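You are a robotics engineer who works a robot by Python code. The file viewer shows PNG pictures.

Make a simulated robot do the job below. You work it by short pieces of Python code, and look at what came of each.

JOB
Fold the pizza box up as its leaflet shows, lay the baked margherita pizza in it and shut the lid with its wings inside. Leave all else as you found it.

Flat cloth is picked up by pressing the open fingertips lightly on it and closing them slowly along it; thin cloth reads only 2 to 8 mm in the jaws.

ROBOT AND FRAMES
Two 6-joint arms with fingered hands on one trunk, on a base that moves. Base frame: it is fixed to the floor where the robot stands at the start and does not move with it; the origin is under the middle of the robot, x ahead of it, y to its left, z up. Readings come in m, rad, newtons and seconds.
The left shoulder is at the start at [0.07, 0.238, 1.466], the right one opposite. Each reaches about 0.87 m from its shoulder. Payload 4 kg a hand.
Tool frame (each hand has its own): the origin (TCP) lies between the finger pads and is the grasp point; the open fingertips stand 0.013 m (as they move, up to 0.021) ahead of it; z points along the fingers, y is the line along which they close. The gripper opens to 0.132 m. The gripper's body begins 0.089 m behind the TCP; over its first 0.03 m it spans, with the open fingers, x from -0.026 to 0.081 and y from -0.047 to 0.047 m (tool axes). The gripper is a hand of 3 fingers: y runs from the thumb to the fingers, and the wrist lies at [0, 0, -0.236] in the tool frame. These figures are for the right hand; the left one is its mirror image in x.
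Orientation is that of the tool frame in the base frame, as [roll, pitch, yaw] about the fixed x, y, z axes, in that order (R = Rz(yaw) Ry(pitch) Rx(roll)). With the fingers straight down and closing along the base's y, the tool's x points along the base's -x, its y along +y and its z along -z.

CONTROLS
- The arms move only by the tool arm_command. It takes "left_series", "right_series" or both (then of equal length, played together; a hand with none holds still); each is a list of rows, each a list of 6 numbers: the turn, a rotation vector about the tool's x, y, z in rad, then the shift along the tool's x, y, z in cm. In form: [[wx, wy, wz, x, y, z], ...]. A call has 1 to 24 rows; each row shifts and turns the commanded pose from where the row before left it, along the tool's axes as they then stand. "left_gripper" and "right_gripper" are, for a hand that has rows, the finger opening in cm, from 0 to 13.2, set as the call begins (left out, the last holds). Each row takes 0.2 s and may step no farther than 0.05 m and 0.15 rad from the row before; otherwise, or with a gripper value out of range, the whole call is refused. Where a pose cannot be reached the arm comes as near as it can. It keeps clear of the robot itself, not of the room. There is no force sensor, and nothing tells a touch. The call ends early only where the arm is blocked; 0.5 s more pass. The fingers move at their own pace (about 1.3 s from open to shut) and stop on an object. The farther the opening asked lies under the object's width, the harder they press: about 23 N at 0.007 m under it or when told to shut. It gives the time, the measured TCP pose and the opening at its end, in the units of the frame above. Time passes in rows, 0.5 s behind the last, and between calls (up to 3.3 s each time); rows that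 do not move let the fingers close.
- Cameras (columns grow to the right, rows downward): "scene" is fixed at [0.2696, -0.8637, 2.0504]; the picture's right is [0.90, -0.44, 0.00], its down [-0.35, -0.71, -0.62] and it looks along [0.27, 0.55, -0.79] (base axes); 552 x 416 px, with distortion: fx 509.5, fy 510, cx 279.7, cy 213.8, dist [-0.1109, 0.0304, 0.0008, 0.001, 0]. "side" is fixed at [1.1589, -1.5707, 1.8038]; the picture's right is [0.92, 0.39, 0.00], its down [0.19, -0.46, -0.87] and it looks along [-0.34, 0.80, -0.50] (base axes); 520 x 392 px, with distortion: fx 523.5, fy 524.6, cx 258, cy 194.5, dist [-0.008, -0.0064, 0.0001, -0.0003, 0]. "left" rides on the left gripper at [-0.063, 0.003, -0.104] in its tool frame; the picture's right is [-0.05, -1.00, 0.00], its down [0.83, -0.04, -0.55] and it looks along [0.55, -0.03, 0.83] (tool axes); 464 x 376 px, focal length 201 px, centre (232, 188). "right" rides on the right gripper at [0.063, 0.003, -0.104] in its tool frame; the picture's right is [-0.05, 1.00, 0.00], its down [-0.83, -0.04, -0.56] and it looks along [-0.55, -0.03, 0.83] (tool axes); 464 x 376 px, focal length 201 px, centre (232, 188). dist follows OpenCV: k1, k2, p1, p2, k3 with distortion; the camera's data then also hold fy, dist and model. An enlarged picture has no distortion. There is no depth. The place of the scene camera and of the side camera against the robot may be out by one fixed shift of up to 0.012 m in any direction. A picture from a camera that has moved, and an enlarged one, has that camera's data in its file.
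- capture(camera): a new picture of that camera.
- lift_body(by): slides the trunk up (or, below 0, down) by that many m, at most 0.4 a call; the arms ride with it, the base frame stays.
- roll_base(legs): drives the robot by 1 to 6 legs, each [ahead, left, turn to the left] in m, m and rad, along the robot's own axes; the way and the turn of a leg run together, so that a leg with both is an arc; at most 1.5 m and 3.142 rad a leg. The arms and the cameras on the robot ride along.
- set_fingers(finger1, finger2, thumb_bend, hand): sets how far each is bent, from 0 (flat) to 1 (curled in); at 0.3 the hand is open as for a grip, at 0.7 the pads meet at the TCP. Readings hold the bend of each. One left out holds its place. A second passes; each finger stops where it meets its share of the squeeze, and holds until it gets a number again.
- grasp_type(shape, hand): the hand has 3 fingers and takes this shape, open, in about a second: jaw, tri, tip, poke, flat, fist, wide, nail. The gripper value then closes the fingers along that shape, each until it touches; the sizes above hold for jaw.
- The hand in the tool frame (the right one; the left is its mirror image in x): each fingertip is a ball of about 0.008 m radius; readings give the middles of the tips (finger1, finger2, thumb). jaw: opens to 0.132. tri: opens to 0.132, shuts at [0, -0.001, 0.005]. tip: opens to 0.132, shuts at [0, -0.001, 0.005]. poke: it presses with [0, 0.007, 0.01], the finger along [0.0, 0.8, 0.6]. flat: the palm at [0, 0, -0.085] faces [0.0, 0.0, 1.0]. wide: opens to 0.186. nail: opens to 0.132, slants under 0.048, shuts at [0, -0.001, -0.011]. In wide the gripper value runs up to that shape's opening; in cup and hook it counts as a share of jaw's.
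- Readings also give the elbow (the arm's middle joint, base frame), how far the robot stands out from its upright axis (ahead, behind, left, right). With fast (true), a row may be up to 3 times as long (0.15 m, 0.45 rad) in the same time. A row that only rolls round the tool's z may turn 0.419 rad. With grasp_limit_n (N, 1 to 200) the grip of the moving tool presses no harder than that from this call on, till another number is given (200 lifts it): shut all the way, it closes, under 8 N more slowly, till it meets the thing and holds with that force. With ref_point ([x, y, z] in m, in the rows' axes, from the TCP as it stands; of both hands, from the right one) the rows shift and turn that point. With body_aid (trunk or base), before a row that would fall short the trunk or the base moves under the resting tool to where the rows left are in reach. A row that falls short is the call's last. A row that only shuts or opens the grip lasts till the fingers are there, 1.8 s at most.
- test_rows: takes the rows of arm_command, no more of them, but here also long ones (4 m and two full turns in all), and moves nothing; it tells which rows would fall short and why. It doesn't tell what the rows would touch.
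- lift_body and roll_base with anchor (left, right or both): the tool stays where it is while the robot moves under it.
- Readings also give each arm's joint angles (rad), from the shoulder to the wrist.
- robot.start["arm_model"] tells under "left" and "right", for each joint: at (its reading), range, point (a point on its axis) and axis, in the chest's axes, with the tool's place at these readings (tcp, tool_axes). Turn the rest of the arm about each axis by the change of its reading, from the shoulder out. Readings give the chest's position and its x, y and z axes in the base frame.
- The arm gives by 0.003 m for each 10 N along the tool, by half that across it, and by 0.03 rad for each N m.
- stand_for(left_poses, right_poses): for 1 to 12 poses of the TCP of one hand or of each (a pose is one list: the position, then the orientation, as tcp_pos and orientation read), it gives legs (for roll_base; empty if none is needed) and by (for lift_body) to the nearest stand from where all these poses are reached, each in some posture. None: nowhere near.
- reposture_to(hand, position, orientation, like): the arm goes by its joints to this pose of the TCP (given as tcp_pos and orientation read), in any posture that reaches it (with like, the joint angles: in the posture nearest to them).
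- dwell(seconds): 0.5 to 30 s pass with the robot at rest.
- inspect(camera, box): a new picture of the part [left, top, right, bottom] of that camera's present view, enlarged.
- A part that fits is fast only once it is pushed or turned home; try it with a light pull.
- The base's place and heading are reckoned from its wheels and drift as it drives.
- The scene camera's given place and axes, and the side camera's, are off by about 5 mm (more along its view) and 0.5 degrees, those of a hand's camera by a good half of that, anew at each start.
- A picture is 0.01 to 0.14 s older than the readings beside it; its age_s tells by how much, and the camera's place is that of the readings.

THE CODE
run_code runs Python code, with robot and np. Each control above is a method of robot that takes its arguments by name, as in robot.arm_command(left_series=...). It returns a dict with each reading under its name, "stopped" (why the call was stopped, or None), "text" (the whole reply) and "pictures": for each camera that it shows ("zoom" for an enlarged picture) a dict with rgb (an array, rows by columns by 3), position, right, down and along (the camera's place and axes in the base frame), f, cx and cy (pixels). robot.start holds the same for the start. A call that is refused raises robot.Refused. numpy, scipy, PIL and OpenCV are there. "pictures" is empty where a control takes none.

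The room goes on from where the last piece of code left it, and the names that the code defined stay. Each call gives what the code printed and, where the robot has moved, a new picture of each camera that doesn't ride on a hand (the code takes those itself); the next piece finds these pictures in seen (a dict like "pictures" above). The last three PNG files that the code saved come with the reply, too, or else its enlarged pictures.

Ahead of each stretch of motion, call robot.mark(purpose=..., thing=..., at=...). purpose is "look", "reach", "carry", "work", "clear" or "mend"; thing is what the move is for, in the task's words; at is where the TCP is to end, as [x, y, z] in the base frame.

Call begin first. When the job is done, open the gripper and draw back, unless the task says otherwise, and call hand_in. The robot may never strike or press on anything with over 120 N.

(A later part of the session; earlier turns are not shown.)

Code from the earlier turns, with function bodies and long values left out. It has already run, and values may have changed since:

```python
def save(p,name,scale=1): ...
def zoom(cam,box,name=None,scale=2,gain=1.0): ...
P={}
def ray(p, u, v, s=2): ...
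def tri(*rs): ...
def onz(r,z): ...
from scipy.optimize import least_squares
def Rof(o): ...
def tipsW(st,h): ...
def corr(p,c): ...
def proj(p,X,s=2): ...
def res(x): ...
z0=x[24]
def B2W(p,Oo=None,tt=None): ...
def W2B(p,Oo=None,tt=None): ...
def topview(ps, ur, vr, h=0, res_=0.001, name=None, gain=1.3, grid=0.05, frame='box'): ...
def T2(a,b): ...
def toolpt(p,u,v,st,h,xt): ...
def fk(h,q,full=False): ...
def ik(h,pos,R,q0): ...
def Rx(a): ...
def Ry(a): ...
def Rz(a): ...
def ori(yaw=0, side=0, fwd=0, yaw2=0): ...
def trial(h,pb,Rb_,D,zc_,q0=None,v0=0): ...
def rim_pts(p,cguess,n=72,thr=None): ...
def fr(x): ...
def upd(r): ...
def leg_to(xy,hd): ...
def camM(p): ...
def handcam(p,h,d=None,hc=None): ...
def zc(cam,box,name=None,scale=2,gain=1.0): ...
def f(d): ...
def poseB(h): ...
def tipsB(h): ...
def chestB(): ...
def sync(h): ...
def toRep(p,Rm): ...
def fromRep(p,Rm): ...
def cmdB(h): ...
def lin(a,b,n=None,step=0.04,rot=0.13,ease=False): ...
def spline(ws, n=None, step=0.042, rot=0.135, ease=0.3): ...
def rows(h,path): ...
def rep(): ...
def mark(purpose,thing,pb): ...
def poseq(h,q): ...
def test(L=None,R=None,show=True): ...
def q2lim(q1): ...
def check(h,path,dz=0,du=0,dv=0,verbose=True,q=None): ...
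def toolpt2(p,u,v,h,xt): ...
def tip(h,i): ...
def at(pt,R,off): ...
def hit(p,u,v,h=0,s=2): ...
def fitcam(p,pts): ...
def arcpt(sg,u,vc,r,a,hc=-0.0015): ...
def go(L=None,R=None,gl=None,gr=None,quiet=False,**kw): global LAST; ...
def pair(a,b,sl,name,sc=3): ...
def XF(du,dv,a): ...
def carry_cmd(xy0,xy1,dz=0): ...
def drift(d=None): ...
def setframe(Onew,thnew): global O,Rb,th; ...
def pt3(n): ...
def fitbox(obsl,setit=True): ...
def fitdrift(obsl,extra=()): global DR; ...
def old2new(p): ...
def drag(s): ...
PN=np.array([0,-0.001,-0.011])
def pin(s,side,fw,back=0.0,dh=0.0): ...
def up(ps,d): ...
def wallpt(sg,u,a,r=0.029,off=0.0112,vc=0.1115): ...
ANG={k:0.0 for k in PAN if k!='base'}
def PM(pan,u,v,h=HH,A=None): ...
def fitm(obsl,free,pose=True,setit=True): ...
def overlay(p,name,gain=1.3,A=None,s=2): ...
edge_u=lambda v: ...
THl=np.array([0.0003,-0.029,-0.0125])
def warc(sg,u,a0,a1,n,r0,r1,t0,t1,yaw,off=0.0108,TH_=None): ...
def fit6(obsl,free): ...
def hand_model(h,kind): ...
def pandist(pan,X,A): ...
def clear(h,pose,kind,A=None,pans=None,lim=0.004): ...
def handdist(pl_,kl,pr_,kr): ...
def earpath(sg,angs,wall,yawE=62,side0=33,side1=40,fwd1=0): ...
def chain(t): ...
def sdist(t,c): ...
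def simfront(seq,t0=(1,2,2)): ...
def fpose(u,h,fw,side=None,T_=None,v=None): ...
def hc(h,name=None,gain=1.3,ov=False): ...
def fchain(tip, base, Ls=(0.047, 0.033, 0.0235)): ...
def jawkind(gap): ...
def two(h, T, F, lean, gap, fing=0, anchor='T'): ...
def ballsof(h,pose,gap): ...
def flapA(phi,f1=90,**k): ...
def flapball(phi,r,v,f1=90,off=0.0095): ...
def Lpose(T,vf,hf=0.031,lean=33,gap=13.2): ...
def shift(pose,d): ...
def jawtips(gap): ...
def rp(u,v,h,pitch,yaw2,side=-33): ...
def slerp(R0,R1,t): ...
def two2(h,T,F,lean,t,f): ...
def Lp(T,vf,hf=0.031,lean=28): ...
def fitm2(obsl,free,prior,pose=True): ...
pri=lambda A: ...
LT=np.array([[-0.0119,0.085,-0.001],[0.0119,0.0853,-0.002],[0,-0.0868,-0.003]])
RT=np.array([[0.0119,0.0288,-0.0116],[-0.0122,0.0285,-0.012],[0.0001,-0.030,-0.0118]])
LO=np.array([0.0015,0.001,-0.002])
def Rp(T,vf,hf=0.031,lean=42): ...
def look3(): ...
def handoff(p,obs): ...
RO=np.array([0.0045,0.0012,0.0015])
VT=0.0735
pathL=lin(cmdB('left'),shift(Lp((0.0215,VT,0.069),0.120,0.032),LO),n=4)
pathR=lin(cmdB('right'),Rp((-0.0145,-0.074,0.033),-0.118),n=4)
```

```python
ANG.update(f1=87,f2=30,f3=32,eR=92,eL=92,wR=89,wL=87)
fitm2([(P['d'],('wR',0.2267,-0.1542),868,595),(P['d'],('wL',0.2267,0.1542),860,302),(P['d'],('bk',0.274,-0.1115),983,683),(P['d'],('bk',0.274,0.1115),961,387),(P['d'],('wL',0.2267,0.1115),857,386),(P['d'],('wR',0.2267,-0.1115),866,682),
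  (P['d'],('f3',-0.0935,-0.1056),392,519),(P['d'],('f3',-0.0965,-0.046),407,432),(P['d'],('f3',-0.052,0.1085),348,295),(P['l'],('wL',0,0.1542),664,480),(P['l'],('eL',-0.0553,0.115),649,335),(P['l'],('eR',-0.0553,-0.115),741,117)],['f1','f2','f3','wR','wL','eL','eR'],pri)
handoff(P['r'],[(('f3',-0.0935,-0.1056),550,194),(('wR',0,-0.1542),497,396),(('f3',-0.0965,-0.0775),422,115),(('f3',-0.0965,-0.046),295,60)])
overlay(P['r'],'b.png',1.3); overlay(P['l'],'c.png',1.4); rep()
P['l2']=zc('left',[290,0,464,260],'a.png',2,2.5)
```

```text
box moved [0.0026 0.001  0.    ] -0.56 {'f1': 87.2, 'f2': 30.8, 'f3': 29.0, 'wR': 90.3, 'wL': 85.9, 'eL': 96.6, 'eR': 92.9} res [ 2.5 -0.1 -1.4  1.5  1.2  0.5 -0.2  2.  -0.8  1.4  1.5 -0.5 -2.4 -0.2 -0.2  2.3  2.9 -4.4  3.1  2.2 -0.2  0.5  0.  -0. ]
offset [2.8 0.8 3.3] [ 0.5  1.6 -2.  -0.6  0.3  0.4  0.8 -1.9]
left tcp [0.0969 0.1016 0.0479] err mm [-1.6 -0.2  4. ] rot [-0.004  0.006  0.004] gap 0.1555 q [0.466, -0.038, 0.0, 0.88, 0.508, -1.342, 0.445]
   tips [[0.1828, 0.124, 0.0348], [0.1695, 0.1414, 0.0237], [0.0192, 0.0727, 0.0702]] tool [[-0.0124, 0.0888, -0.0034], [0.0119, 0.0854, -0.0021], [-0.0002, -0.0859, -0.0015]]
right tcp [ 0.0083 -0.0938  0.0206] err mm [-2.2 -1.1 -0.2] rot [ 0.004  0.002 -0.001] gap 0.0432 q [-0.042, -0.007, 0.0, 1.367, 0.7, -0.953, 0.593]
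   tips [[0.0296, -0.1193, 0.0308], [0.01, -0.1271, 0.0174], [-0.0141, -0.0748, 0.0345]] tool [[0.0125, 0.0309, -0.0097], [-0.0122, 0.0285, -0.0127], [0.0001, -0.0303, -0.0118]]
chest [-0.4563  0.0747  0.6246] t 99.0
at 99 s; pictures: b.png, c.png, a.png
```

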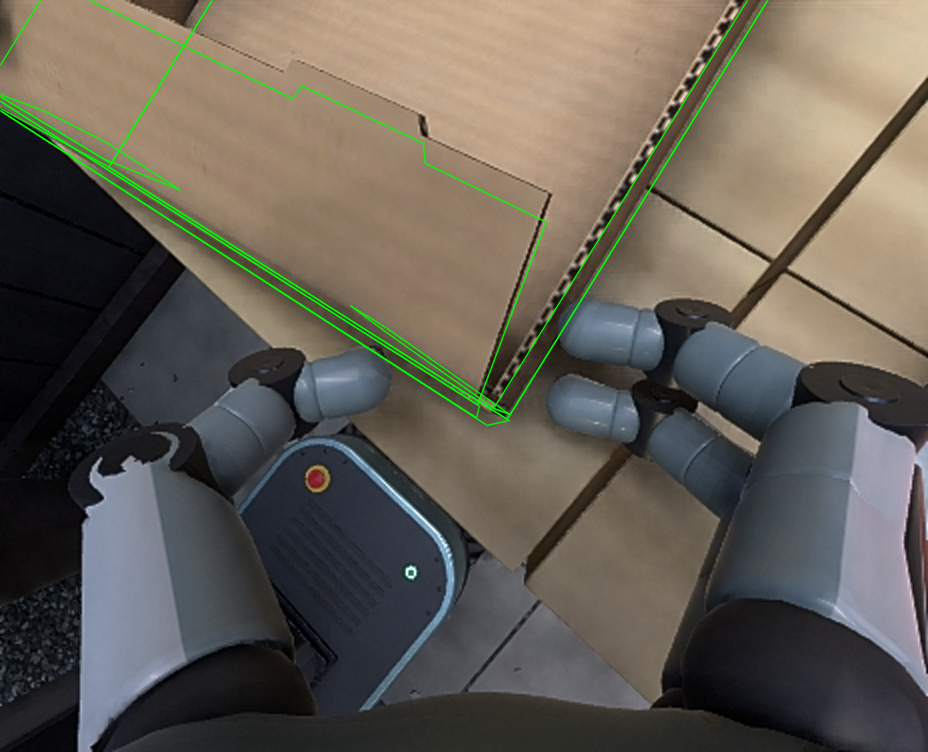

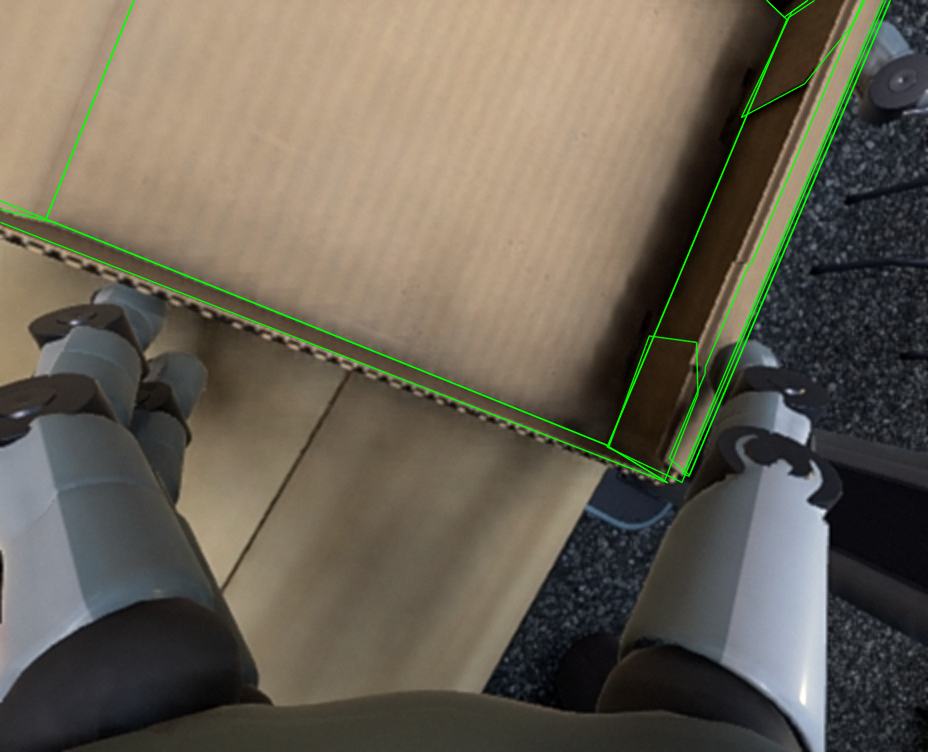

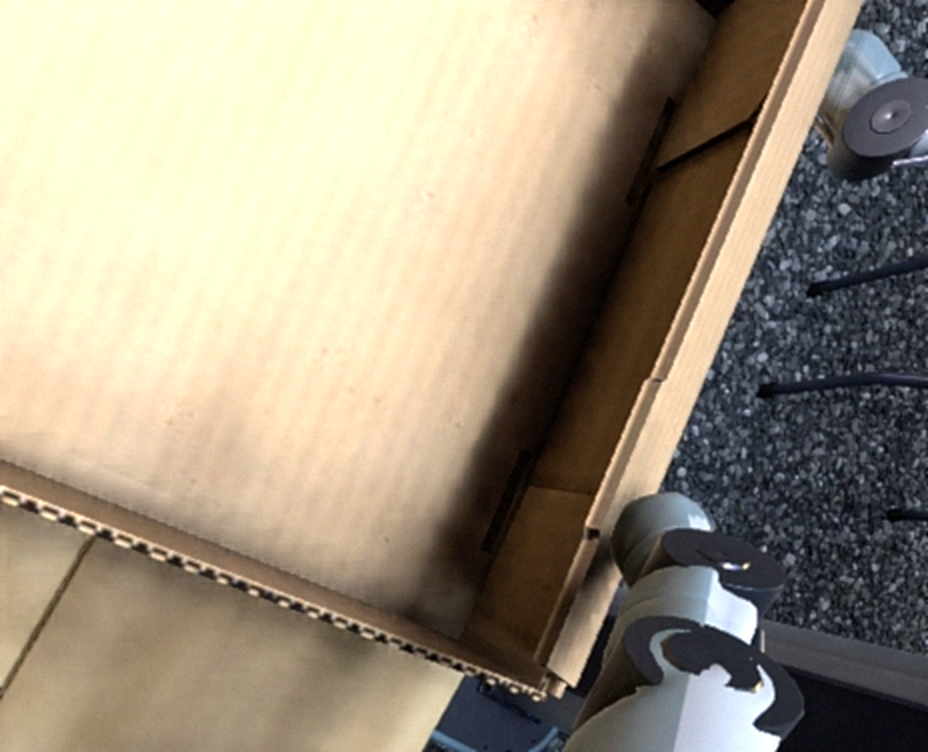

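```python
LT=np.array([[-0.012,0.073,0.0047],[0.012,0.0732,0.005],[0,-0.0745,0.0044]])
VT=0.071
pathL=[shift(Lp((u,VT,h),0.1185,0.031),LO) for u,h in [(0.032,0.058),(0.0335,0.052),(0.035,0.045),(0.036,0.038),(0.036,0.031),(0.035,0.026)]]
pathR=lin(cmdB('right'),Rp((-0.013,-0.074,0.033),-0.118),n=2)
l0=cmdB('left'); print(np.round(l0[0]+LT@l0[1].T,4).tolist())
for a in pathL: print(np.round(a[0]+LT@a[1].T,4).tolist())
check('left',pathL)
mark('work','inner flap of the front wall',pathL[-1][0])
go(L=pathL,R=pathR,gl=13.0)
look3()
```

```text
[[0.1698, 0.1148, 0.0279], [0.1601, 0.1338, 0.017], [0.0306, 0.0742, 0.0577]]
[[0.171, 0.1195, 0.029], [0.1606, 0.1381, 0.018], [0.0335, 0.072, 0.056]]
[[0.1736, 0.1195, 0.029], [0.1636, 0.1383, 0.0179], [0.035, 0.072, 0.05]]
[[0.176, 0.1195, 0.029], [0.1665, 0.1385, 0.0177], [0.0365, 0.072, 0.043]]
[[0.1775, 0.1195, 0.029], [0.1686, 0.1386, 0.0176], [0.0375, 0.072, 0.036]]
[[0.1777, 0.1195, 0.029], [0.1693, 0.1388, 0.0175], [0.0375, 0.072, 0.029]]
[[0.1766, 0.1195, 0.029], [0.1685, 0.1389, 0.0174], [0.0365, 0.072, 0.024]]
left 6 err 0.0000 margin 0.31 chest 0.080 elbow 0.89 q [ 0.32 -0.09  0.    1.04  0.37 -1.12  0.42]
left tcp [0.1043 0.1036 0.0324] err mm [-0.   0.7  4.7] rot [-0.008  0.015  0.009] gap 0.1328 q [0.314, -0.082, 0.0, 1.068, 0.38, -1.157, 0.436]
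   tips [[0.178, 0.1216, 0.0334], [0.1651, 0.1383, 0.0199], [0.0404, 0.0738, 0.0301]] tool [[-0.0124, 0.0747, 0.0039], [0.0121, 0.0698, 0.0062], [0.0, -0.0704, 0.0042]]
right tcp [ 0.0117 -0.0937  0.0219] err mm [-2.  -1.9  1.1] rot [ 0.006  0.004 -0.002] gap 0.0424 q [-0.031, -0.012, 0.0, 1.356, 0.695, -0.949, 0.602]
   tips [[0.0309, -0.1187, 0.0327], [0.013, -0.1271, 0.0186], [-0.0109, -0.0737, 0.0355]] tool [[0.012, 0.0292, -0.0107], [-0.0122, 0.0285, -0.0127], [-0.0001, -0.0311, -0.0113]]
chest [-0.4552  0.0738  0.625 ] t 100.7
at 101 s; pictures: scene, side, a.png, b.png, c.png
```

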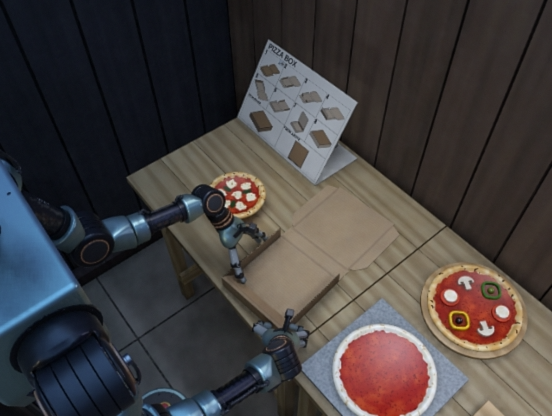

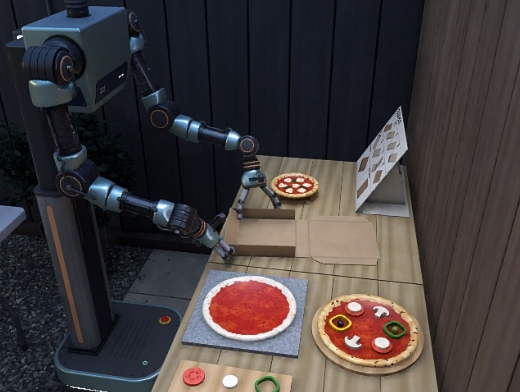

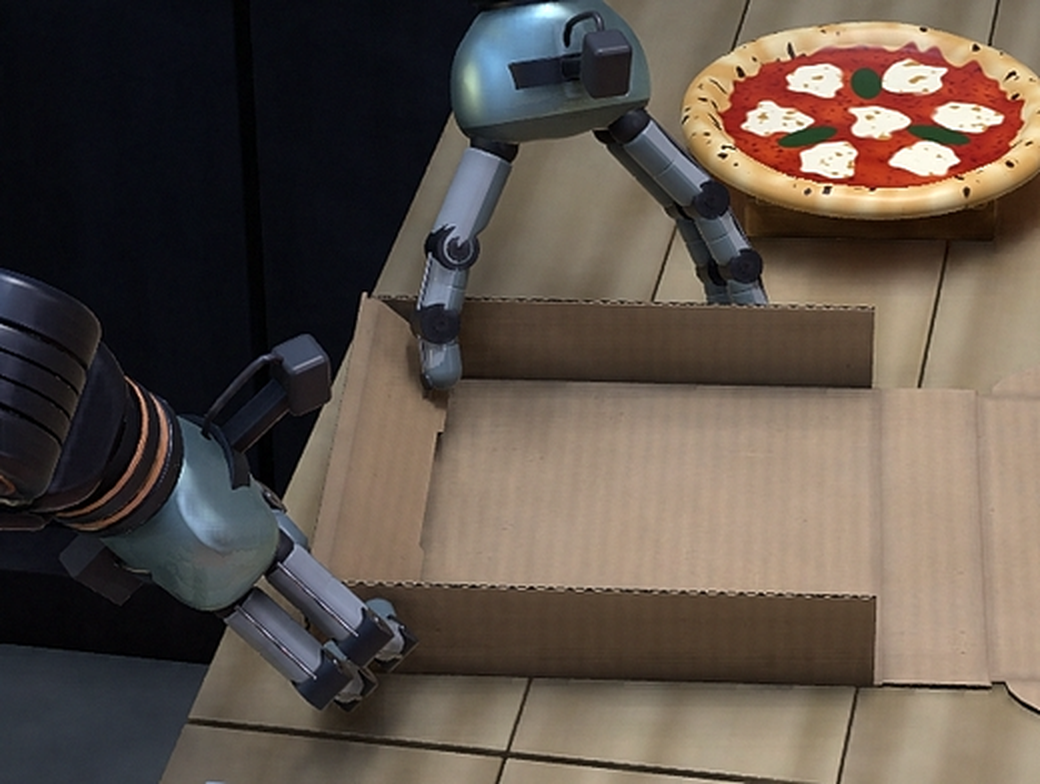

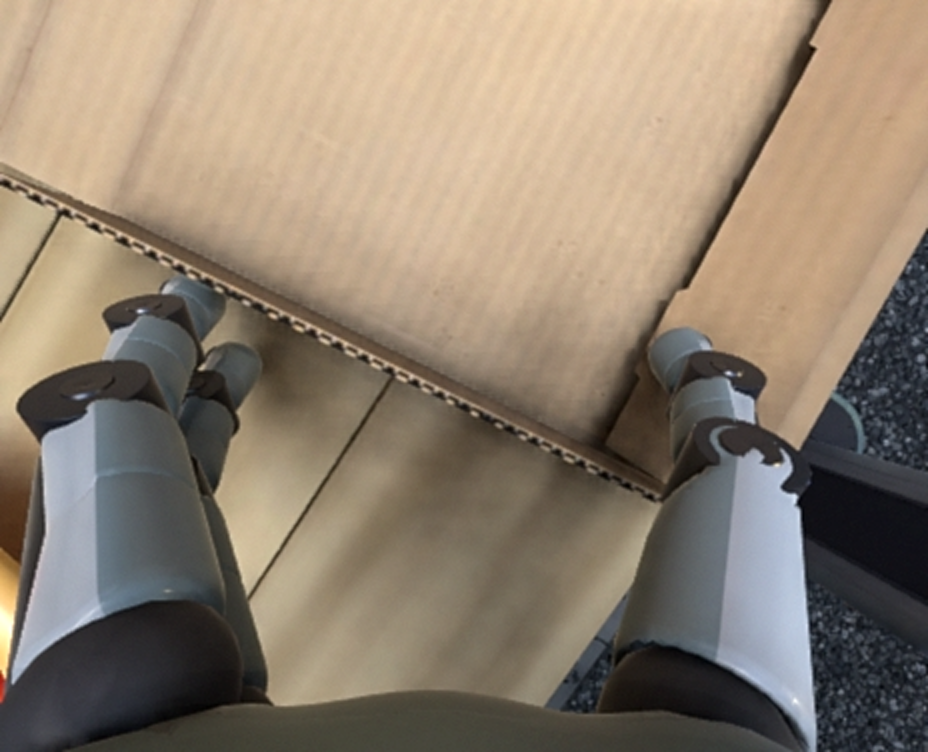

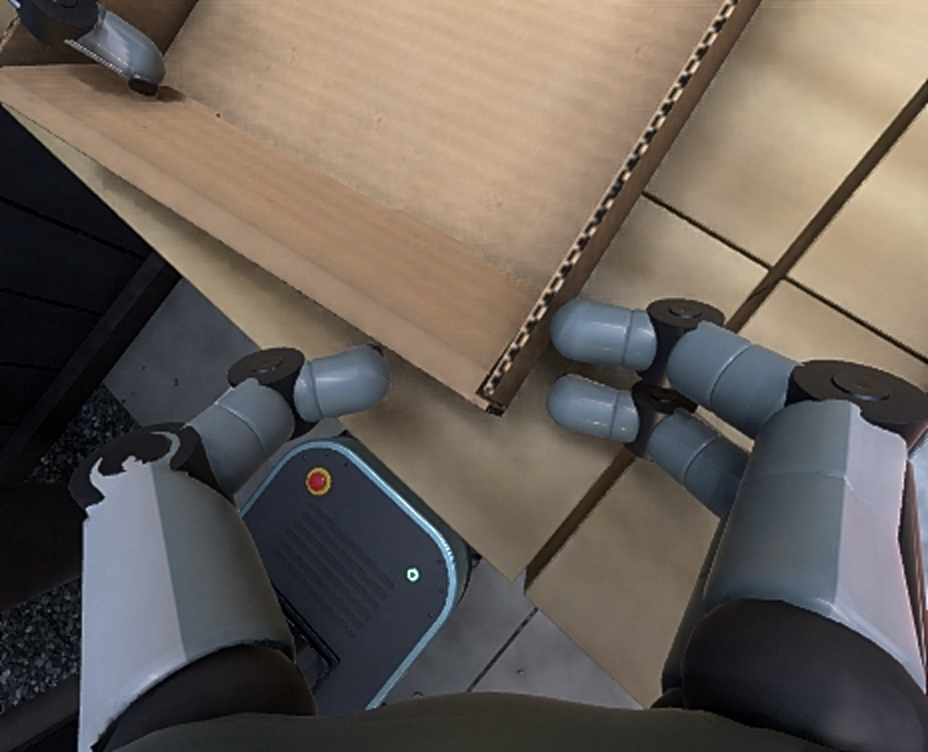

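```python
ANG.update(f1=88,f2=65,f3=70)
fitm2([(P['d'],('wR',0.2267,-0.1542),875,597),(P['d'],('wL',0.2267,0.1542),874,307),(P['d'],('bk',0.274,-0.1115),990,686),(P['d'],('bk',0.274,0.1115),975,391),(P['d'],('wL',0.2267,0.1115),871,387),(P['d'],('wR',0.2267,-0.1115),873,685),
  (P['d'],('f3',-0.0965,0.046),444,431),(P['d'],('f3',-0.0965,-0.046),424,549),(P['d'],('f1',-0.0467,0.1123),361,295),(P['l'],('f3',-0.0935,0.1056),607,445),(P['l'],('f3',-0.0965,0.046),677,290),(P['l'],('f3',-0.0965,-0.046),810,45),(P['l'],('f3',-0.0965,0.0775),636,373)],['f1','f2','f3','wR','wL'],pri)
overlay(P['r'],'b.png',1.3); overlay(P['l'],'c.png',1.4); rep()
overlay(P['d'],'a.png',1.5)
print(PM('f3',-0.0965,0.06),PM('f3',-0.052,0.06),PM('f2',-0.0455,0.06))
```

```text
box moved [0.0042 0.0027 0.    ] -0.93 {'f1': 94.4, 'f2': 74.1, 'f3': 55.2, 'wR': 89.7, 'wL': 88.7} res [ 1.6 -0.  -1.7  0.   0.4  0.1 -0.8  0.2 -1.5  1.7  0.5 -2.1  1.9  0.6  3.9  1.8 10.4 -2.8  0.9  1.3  3.9  3.3  4.8  0.3  1.8  0. ]
left tcp [0.0984 0.1025 0.0324] err mm [-0.   0.7  4.7] rot [-0.008  0.015  0.009] gap 0.1328 q [0.314, -0.082, 0.0, 1.068, 0.38, -1.157, 0.436]
   tips [[0.1718, 0.1216, 0.0334], [0.1587, 0.1382, 0.0199], [0.035, 0.0717, 0.0301]] tool [[-0.0124, 0.0747, 0.0039], [0.0121, 0.0698, 0.0062], [0.0, -0.0704, 0.0042]]
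right tcp [ 0.009  -0.0963  0.0219] err mm [-2.  -2.   1.1] rot [ 0.006  0.004 -0.002] gap 0.0424 q [-0.031, -0.012, 0.0, 1.356, 0.695, -0.949, 0.602]
   tips [[0.0286, -0.121, 0.0327], [0.0108, -0.1296, 0.0186], [-0.0139, -0.0767, 0.0355]] tool [[0.012, 0.0292, -0.0107], [-0.0122, 0.0285, -0.0127], [-0.0001, -0.0311, -0.0113]]
chest [-0.4606  0.0636  0.625 ] t 100.7
[0.0398 0.06   0.0126] [0.0077 0.06   0.0434] [0.0013 0.06   0.0421]
at 101 s; pictures: b.png, c.png, a.png
```

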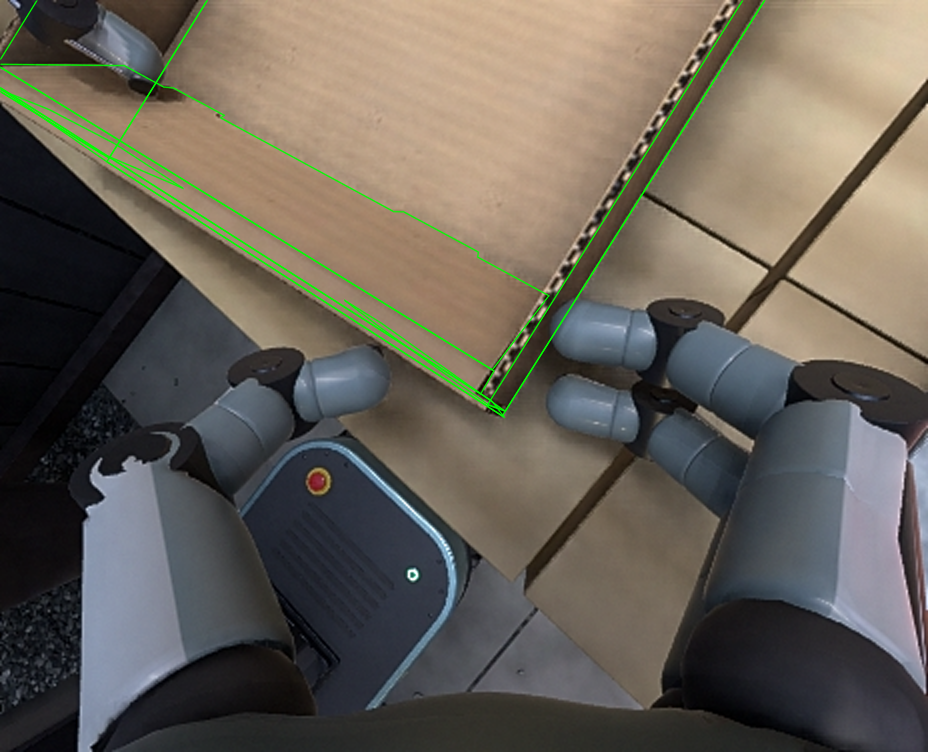

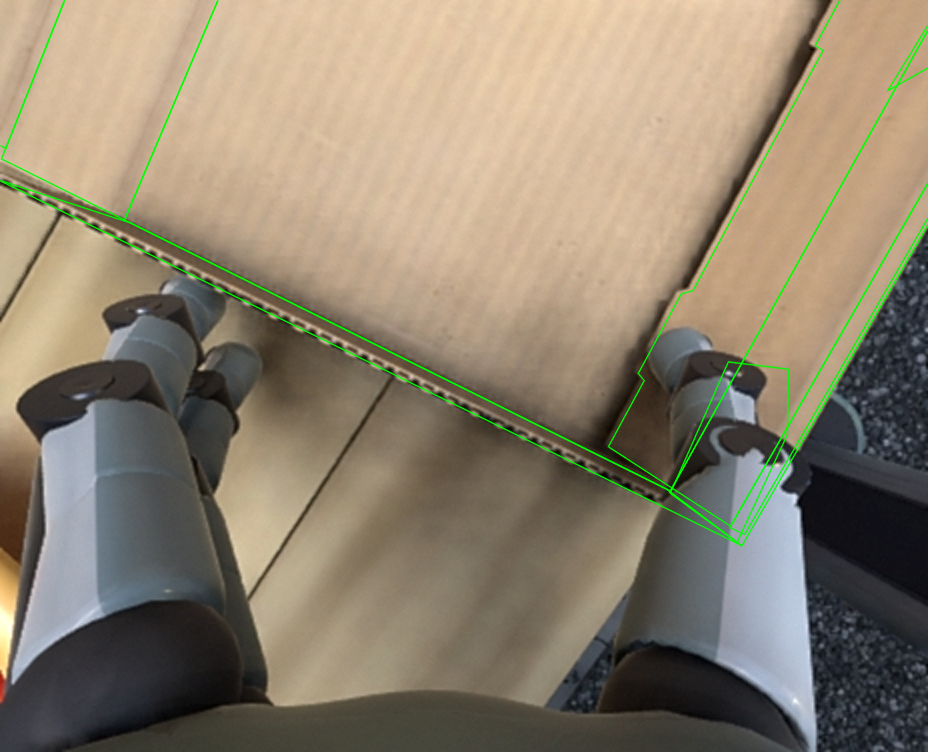

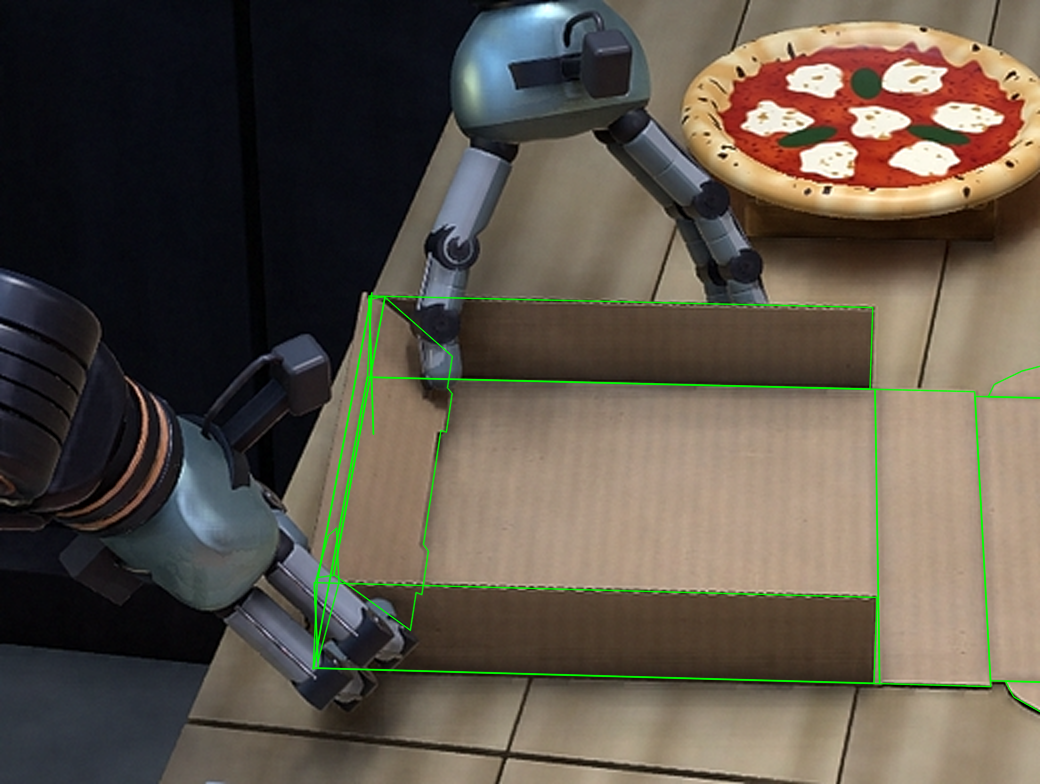

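```python
ANG.update(f1=90,f2=68,f3=65)
LT=np.array([[-0.0119,0.085,-0.001],[0.0119,0.0853,-0.002],[0,-0.0868,-0.003]])
pathL=[shift(Lp((u,VT,h),0.1185,hf,27),LO) for u,h,hf in [(0.024,0.019,0.029),(0.019,0.016,0.028),(0.014,0.015,0.027),(0.009,0.015,0.026)]]
pathR=lin(cmdB('right'),Rp((-0.0125,-0.0745,0.033),-0.118),n=4)
l0=cmdB('left'); print(np.round(l0[0]+LT@l0[1].T,4).tolist())
for a in pathL: print(np.round(a[0]+LT@a[1].T,4).tolist())
r0=cmdB('right'); print(np.round(r0[0]+RT@r0[1].T,4).tolist(),np.round(pathR[-1][0]+RT@pathR[-1][1].T,4).tolist())
check('left',pathL)
mark('work','inner flap: tabs into the slots',pathL[-1][0])
go(L=pathL,R=pathR,gl=15.5)
look3()
```

```text
[[0.1803, 0.1269, 0.034], [0.1719, 0.1467, 0.0236], [0.0185, 0.068, 0.0306]]
[[0.1907, 0.1195, 0.027], [0.184, 0.1401, 0.017], [0.0255, 0.072, 0.017]]
[[0.1856, 0.1195, 0.026], [0.179, 0.1401, 0.016], [0.0205, 0.072, 0.014]]
[[0.1806, 0.1195, 0.025], [0.174, 0.1401, 0.015], [0.0155, 0.072, 0.013]]
[[0.1757, 0.1195, 0.024], [0.169, 0.1401, 0.014], [0.0105, 0.072, 0.013]]
[[0.0299, -0.1191, 0.0325], [0.0132, -0.1273, 0.0172], [-0.0115, -0.0757, 0.0345]] [[0.0332, -0.1168, 0.0325], [0.0165, -0.125, 0.0172], [-0.008, -0.0733, 0.0345]]
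left 4 err 0.0000 margin 0.30 chest 0.072 elbow 0.93 q [ 0.31 -0.1   0.    1.01  0.35 -1.08  0.34]
left tcp [0.0961 0.1037 0.0171] err mm [3.5 3.4 3.1] rot [ 0.001 -0.007  0.03 ] gap 0.157 q [0.29, -0.094, 0.0, 1.054, 0.346, -1.089, 0.367]
   tips [[0.182, 0.1287, 0.0309], [0.1698, 0.1447, 0.0158], [0.024, 0.0749, 0.0133]] tool [[-0.0117, 0.0897, -0.0045], [0.0123, 0.0835, -0.0002], [-0.0002, -0.0777, 0.0001]]
right tcp [ 0.0094 -0.0925  0.0195] err mm [-5.  -0.5 -1.3] rot [0.001 0.006 0.013] gap 0.0415 q [-0.028, -0.016, 0.0, 1.351, 0.691, -0.951, 0.597]
   tips [[0.0283, -0.1161, 0.0313], [0.0116, -0.1258, 0.0164], [-0.0123, -0.0755, 0.0322]] tool [[0.0122, 0.0278, -0.0115], [-0.0122, 0.0285, -0.0127], [-0.0006, -0.0282, -0.0112]]
chest [-0.4617  0.0631  0.6253] t 102.2
at 102 s; pictures: scene, side, a.png, b.png, c.png
```

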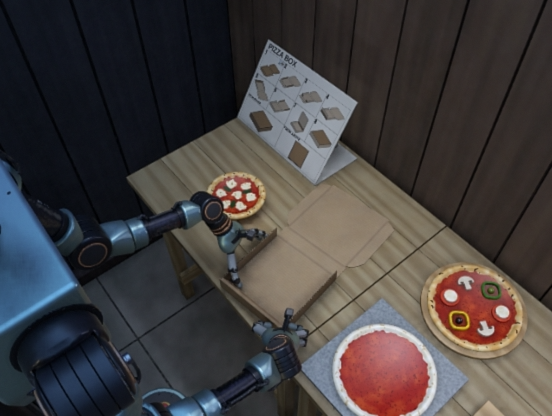

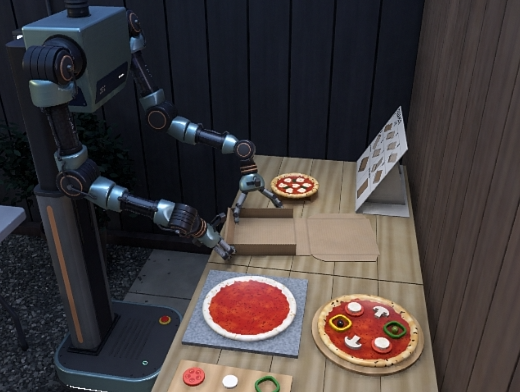

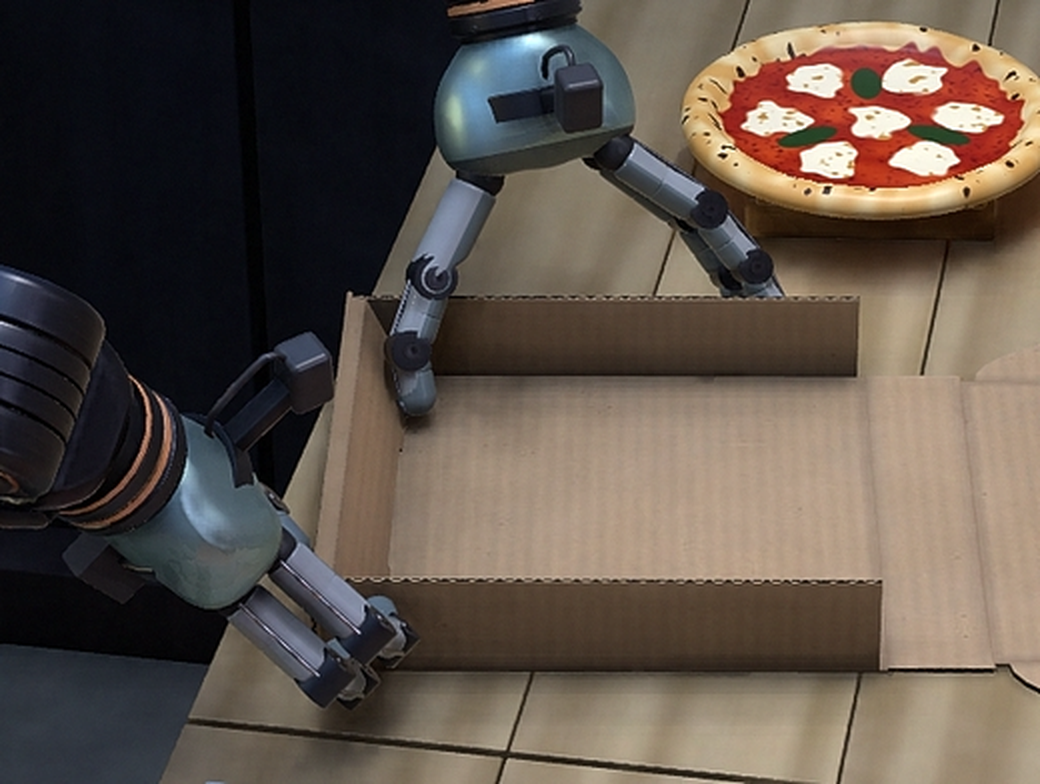

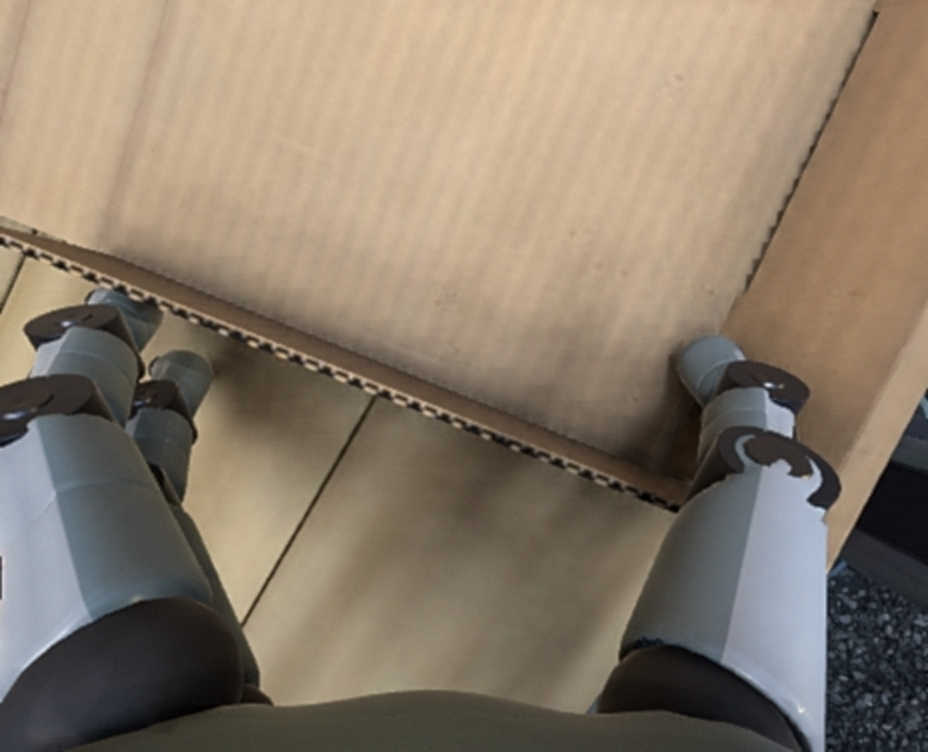

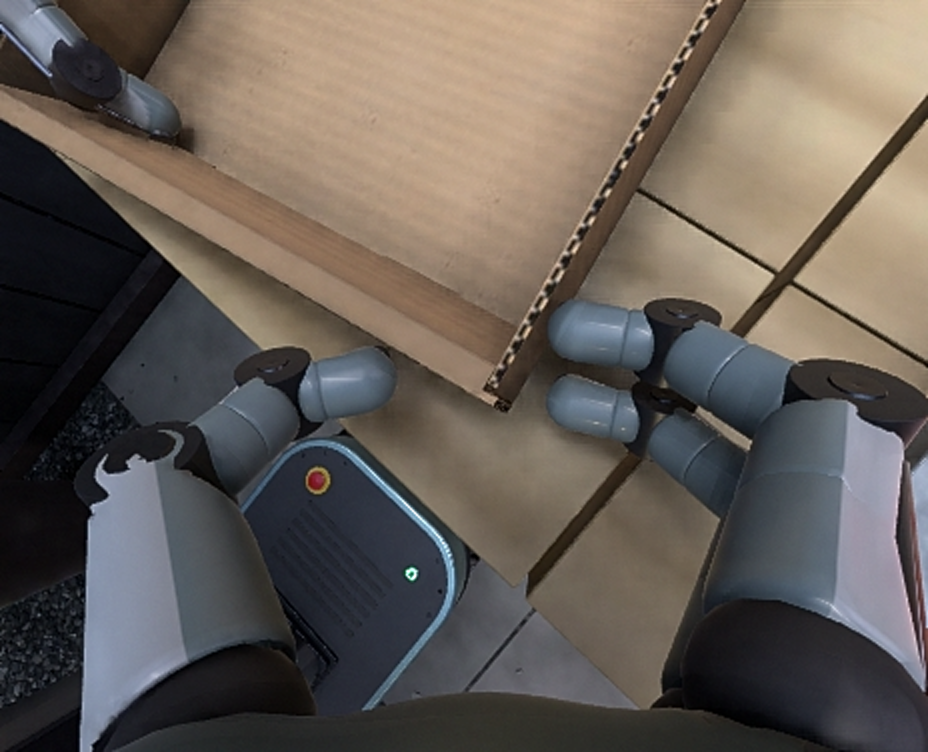

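```python
ANG.update(f1=89,f2=80,f3=80)
P['d2']=zc('side',[222,200,262,250],'a.png',2,1.8)
fitm2([(P['d'],('wR',0.2267,-0.1542),881,581),(P['d'],('wL',0.2267,0.1542),859,299),(P['d'],('bk',0.274,-0.1115),995,669),(P['d'],('bk',0.274,0.1115),960,377),(P['d'],('wL',0.2267,0.1115),856,376),(P['d'],('wR',0.2267,-0.1115),879,669),
  (P['d'],('f3',-0.0935,0.044),401,450),(P['d'],('f1',-0.0467,0.1123),349,294),(P['l'],('f3',-0.0935,0.044),747,292),(P['l'],('f3',-0.0935,-0.044),876,14)],['f1','f2','f3','wR','wL'],lambda A:[(A['f2']-A['f3'])/2,(A['f1']-89)/2])
overlay(P['r'],'b.png',1.3); overlay(P['l'],'c.png',1.4); rep()
print(PM('f3',-0.0965,0.06),PM('f3',-0.052,0.06),PM('f2',-0.0455,0.06)); print('leaf',W2B(np.array((0.831,0.049,z0))))
```

```text
box moved [-0.0018  0.      0.    ] 2.44 {'f1': 93.2, 'f2': 79.0, 'f3': 73.9, 'wR': 91.9, 'wL': 92.6} res [ 1.9 -0.2 -1.8  0.1  1.   0.  -1.5  0.2 -1.6  1.1  0.9 -0.2  0.  -3.9  5.8 -2.2  0.   0.4  3.8 -0.6]
left tcp [0.1022 0.0994 0.0171] err mm [3.6 3.3 3.1] rot [ 0.001 -0.007  0.03 ] gap 0.157 q [0.29, -0.094, 0.0, 1.054, 0.346, -1.089, 0.367]
   tips [[0.1892, 0.1208, 0.0309], [0.1777, 0.1373, 0.0158], [0.029, 0.0737, 0.0133]] tool [[-0.0117, 0.0897, -0.0045], [0.0123, 0.0835, -0.0002], [-0.0002, -0.0777, 0.0001]]
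right tcp [ 0.0073 -0.093   0.0195] err mm [-5.1 -0.3 -1.3] rot [0.001 0.006 0.013] gap 0.0415 q [-0.028, -0.016, 0.0, 1.351, 0.691, -0.951, 0.597]
   tips [[0.0251, -0.1173, 0.0313], [0.008, -0.1263, 0.0164], [-0.0137, -0.075, 0.0322]] tool [[0.0122, 0.0278, -0.0115], [-0.0122, 0.0285, -0.0127], [-0.0006, -0.0282, -0.0112]]
chest [-0.4568  0.0825  0.6253] t 102.2
[0.0249 0.06   0.0023] [0.0068 0.06   0.043 ] [0.0004 0.06   0.0421]
leaf [0.4569 0.1498 0.    ]
at 102 s; pictures: a.png, b.png, c.png
```

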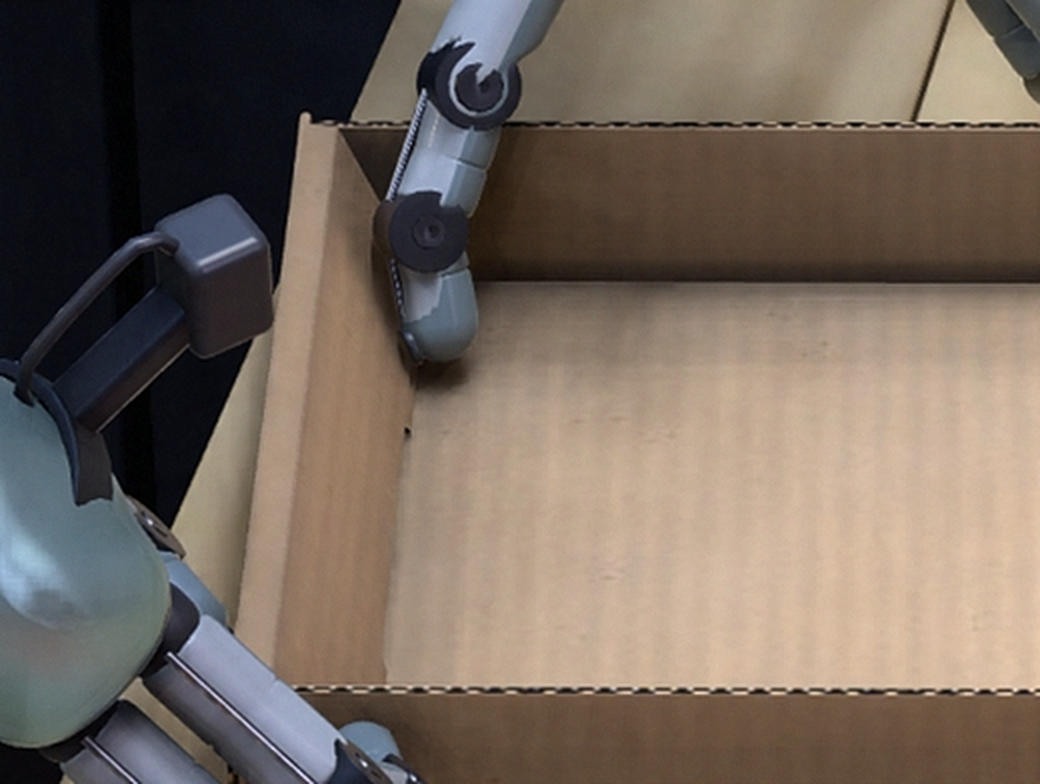

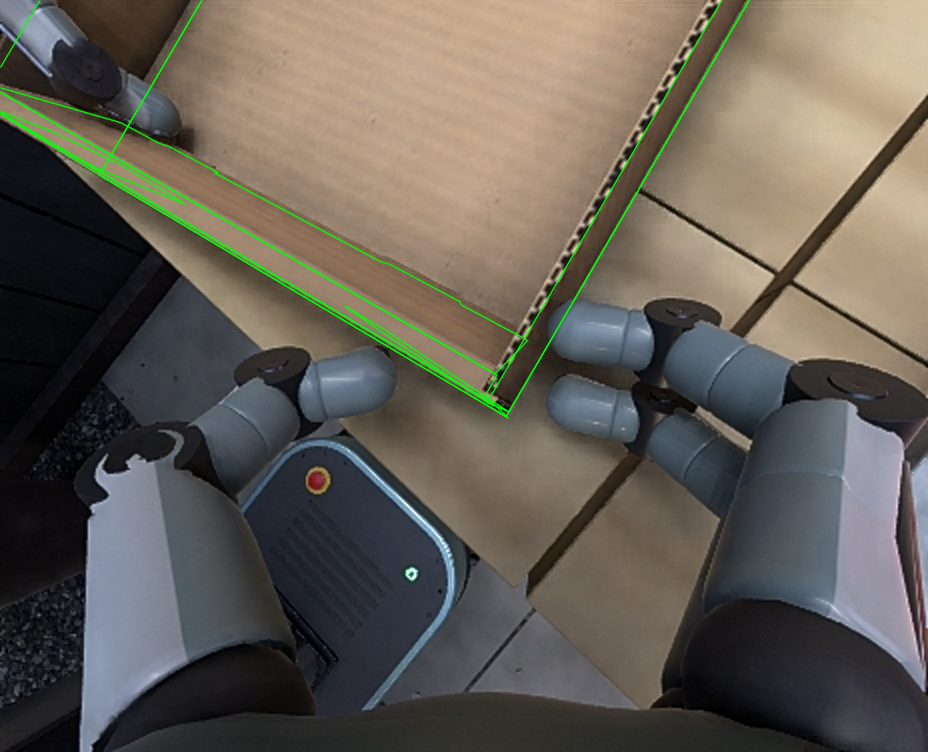

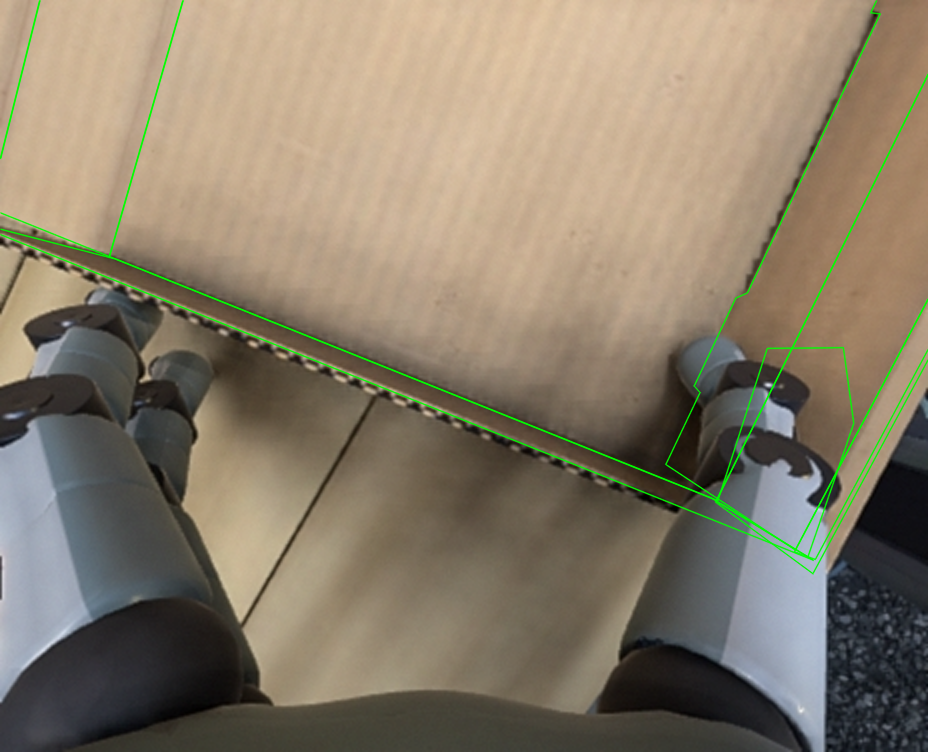

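```python
print(THl,PN)
ANG.update(f1=90,f2=79,f3=76,wR=89,wL=90,eL=90,eR=90)
r0=cmdB('right'); T0=r0[0]+r0[1]@RT[2]; print(T0)
def rq(T,pitch,yaw2,side,t=None): return at(T,ori(-90,side,pitch,yaw2),RT[2] if t is None else t)
TR=np.array([-0.0095,-0.074,0.034])
ws=[r0,rq(TR,12,-60,-44),rq(TR,30,-40,-42),rq(TR,28,-16,-32),rq(TR,10,-3,-26),rq(TR+[0,0.002,-0.002],-11,0,-24)]
pathR=spline(ws,step=0.03,rot=0.14)
for a in pathR: print(np.round(a[0]+RT@a[1].T-[0.004,0.001,0.001],3).tolist(),clear('right',shift(a,[-0.004,-0.001,-0.001]),'nail4',lim=0.003),np.round(a[0]-0.236*a[1][:,2],2))
check('right',pathR); test(R=pathR)
print(handdist(poseB('left'),jawkind(15.5),pathR[-1],'nail4'))
```

```text
[ 0.0003 -0.029  -0.0125] [ 0.    -0.001 -0.011]
[-0.0093 -0.073   0.0345]
[[0.025, -0.12, 0.037], [0.009, -0.129, 0.022], [-0.014, -0.075, 0.034]] {'wR:f1.2': 2.7, 'wR:f1.tip': -2.6, 'eR:th.tip': 2.7, 'f1:th.tip': 0.7} [-0.11 -0.19  0.2 ]
[[0.024, -0.121, 0.043], [0.009, -0.13, 0.027], [-0.014, -0.075, 0.034]] {'wR:f1.tip': -2.2, 'eR:th.tip': 2.9, 'f1:th.tip': 0.9} [-0.13 -0.17  0.2 ]
[[0.023, -0.12, 0.05], [0.008, -0.131, 0.034], [-0.014, -0.075, 0.033]] {'wR:f1.tip': 0.4, 'eR:th.tip': 2.8, 'f1:th.tip': 0.8} [-0.14 -0.16  0.2 ]
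[[0.023, -0.118, 0.056], [0.01, -0.13, 0.039], [-0.014, -0.076, 0.033]] {'f1:th.tip': 1.2} [-0.15 -0.15  0.2 ]
[[0.025, -0.112, 0.061], [0.014, -0.127, 0.046], [-0.015, -0.076, 0.034]] {'f1:th.tip': 1.6} [-0.15 -0.15  0.2 ]
[[0.027, -0.106, 0.066], [0.018, -0.123, 0.051], [-0.014, -0.075, 0.034]] {'f1:th.tip': 1.1, 'f2:th.tip': 2.9} [-0.15 -0.15  0.2 ]
[[0.028, -0.098, 0.069], [0.022, -0.117, 0.055], [-0.014, -0.075, 0.033]] {'eR:th.tip': 2.4, 'f1:th.tip': 0.4} [-0.15 -0.15  0.19]
[[0.032, -0.091, 0.069], [0.028, -0.111, 0.056], [-0.014, -0.075, 0.033]] {'eR:th.tip': 2.3, 'f1:th.tip': 0.3, 'f2:th.tip': 2.8} [-0.13 -0.16  0.2 ]
[[0.035, -0.083, 0.067], [0.034, -0.104, 0.055], [-0.013, -0.075, 0.033]] {'eR:th.tip': 1.9, 'f1:th.tip': -0.1, 'f2:th.tip': 2.6} [-0.11 -0.17  0.21]
[[0.038, -0.077, 0.064], [0.037, -0.099, 0.053], [-0.014, -0.075, 0.034]] {'eR:th.tip': 2.2, 'f1:th.tip': 0.2, 'f2:th.tip': 2.5} [-0.09 -0.17  0.22]
[[0.041, -0.073, 0.059], [0.041, -0.094, 0.048], [-0.014, -0.075, 0.034]] {'eR:th.tip': 2.3, 'f1:th.tip': 0.3, 'f2:th.tip': 2.4} [-0.06 -0.17  0.23]
[[0.043, -0.069, 0.052], [0.043, -0.091, 0.041], [-0.014, -0.075, 0.033]] {'eR:th.tip': 1.9, 'f1:th.tip': -0.1, 'f2:th.tip': 2.6} [-0.03 -0.17  0.24]
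[[0.045, -0.066, 0.045], [0.045, -0.088, 0.035], [-0.013, -0.075, 0.033]] {'eR:th.tip': 1.3, 'f1:th.tip': -0.7, 'f2:th.tip': 2.4} [-0.01 -0.17  0.24]
[[0.046, -0.065, 0.038], [0.045, -0.087, 0.028], [-0.013, -0.074, 0.033]] {'eR:th.tip': 1.2, 'f1:th.tip': -0.8, 'f2:th.tip': 2.6} [ 0.02 -0.17  0.24]
[[0.046, -0.063, 0.031], [0.044, -0.085, 0.021], [-0.013, -0.073, 0.032]] {'eR:th.tip': 1.3, 'f1:th.tip': -0.7} [ 0.04 -0.17  0.23]
[[0.045, -0.062, 0.024], [0.043, -0.084, 0.015], [-0.014, -0.073, 0.031]] {'wR:f2.1': 0.3, 'eR:th.tip': 1.3, 'f1:th.tip': -0.7} [ 0.06 -0.16  0.23]
right 16 err 0.0000 margin 0.26 chest 0.030 elbow 0.55 q [ 0.6  -0.12  0.    0.55  0.31 -1.39 -0.13]
every row is in reach
(0.115, 'cam', 'cam')
at 102 s; pictures: scene, side
```

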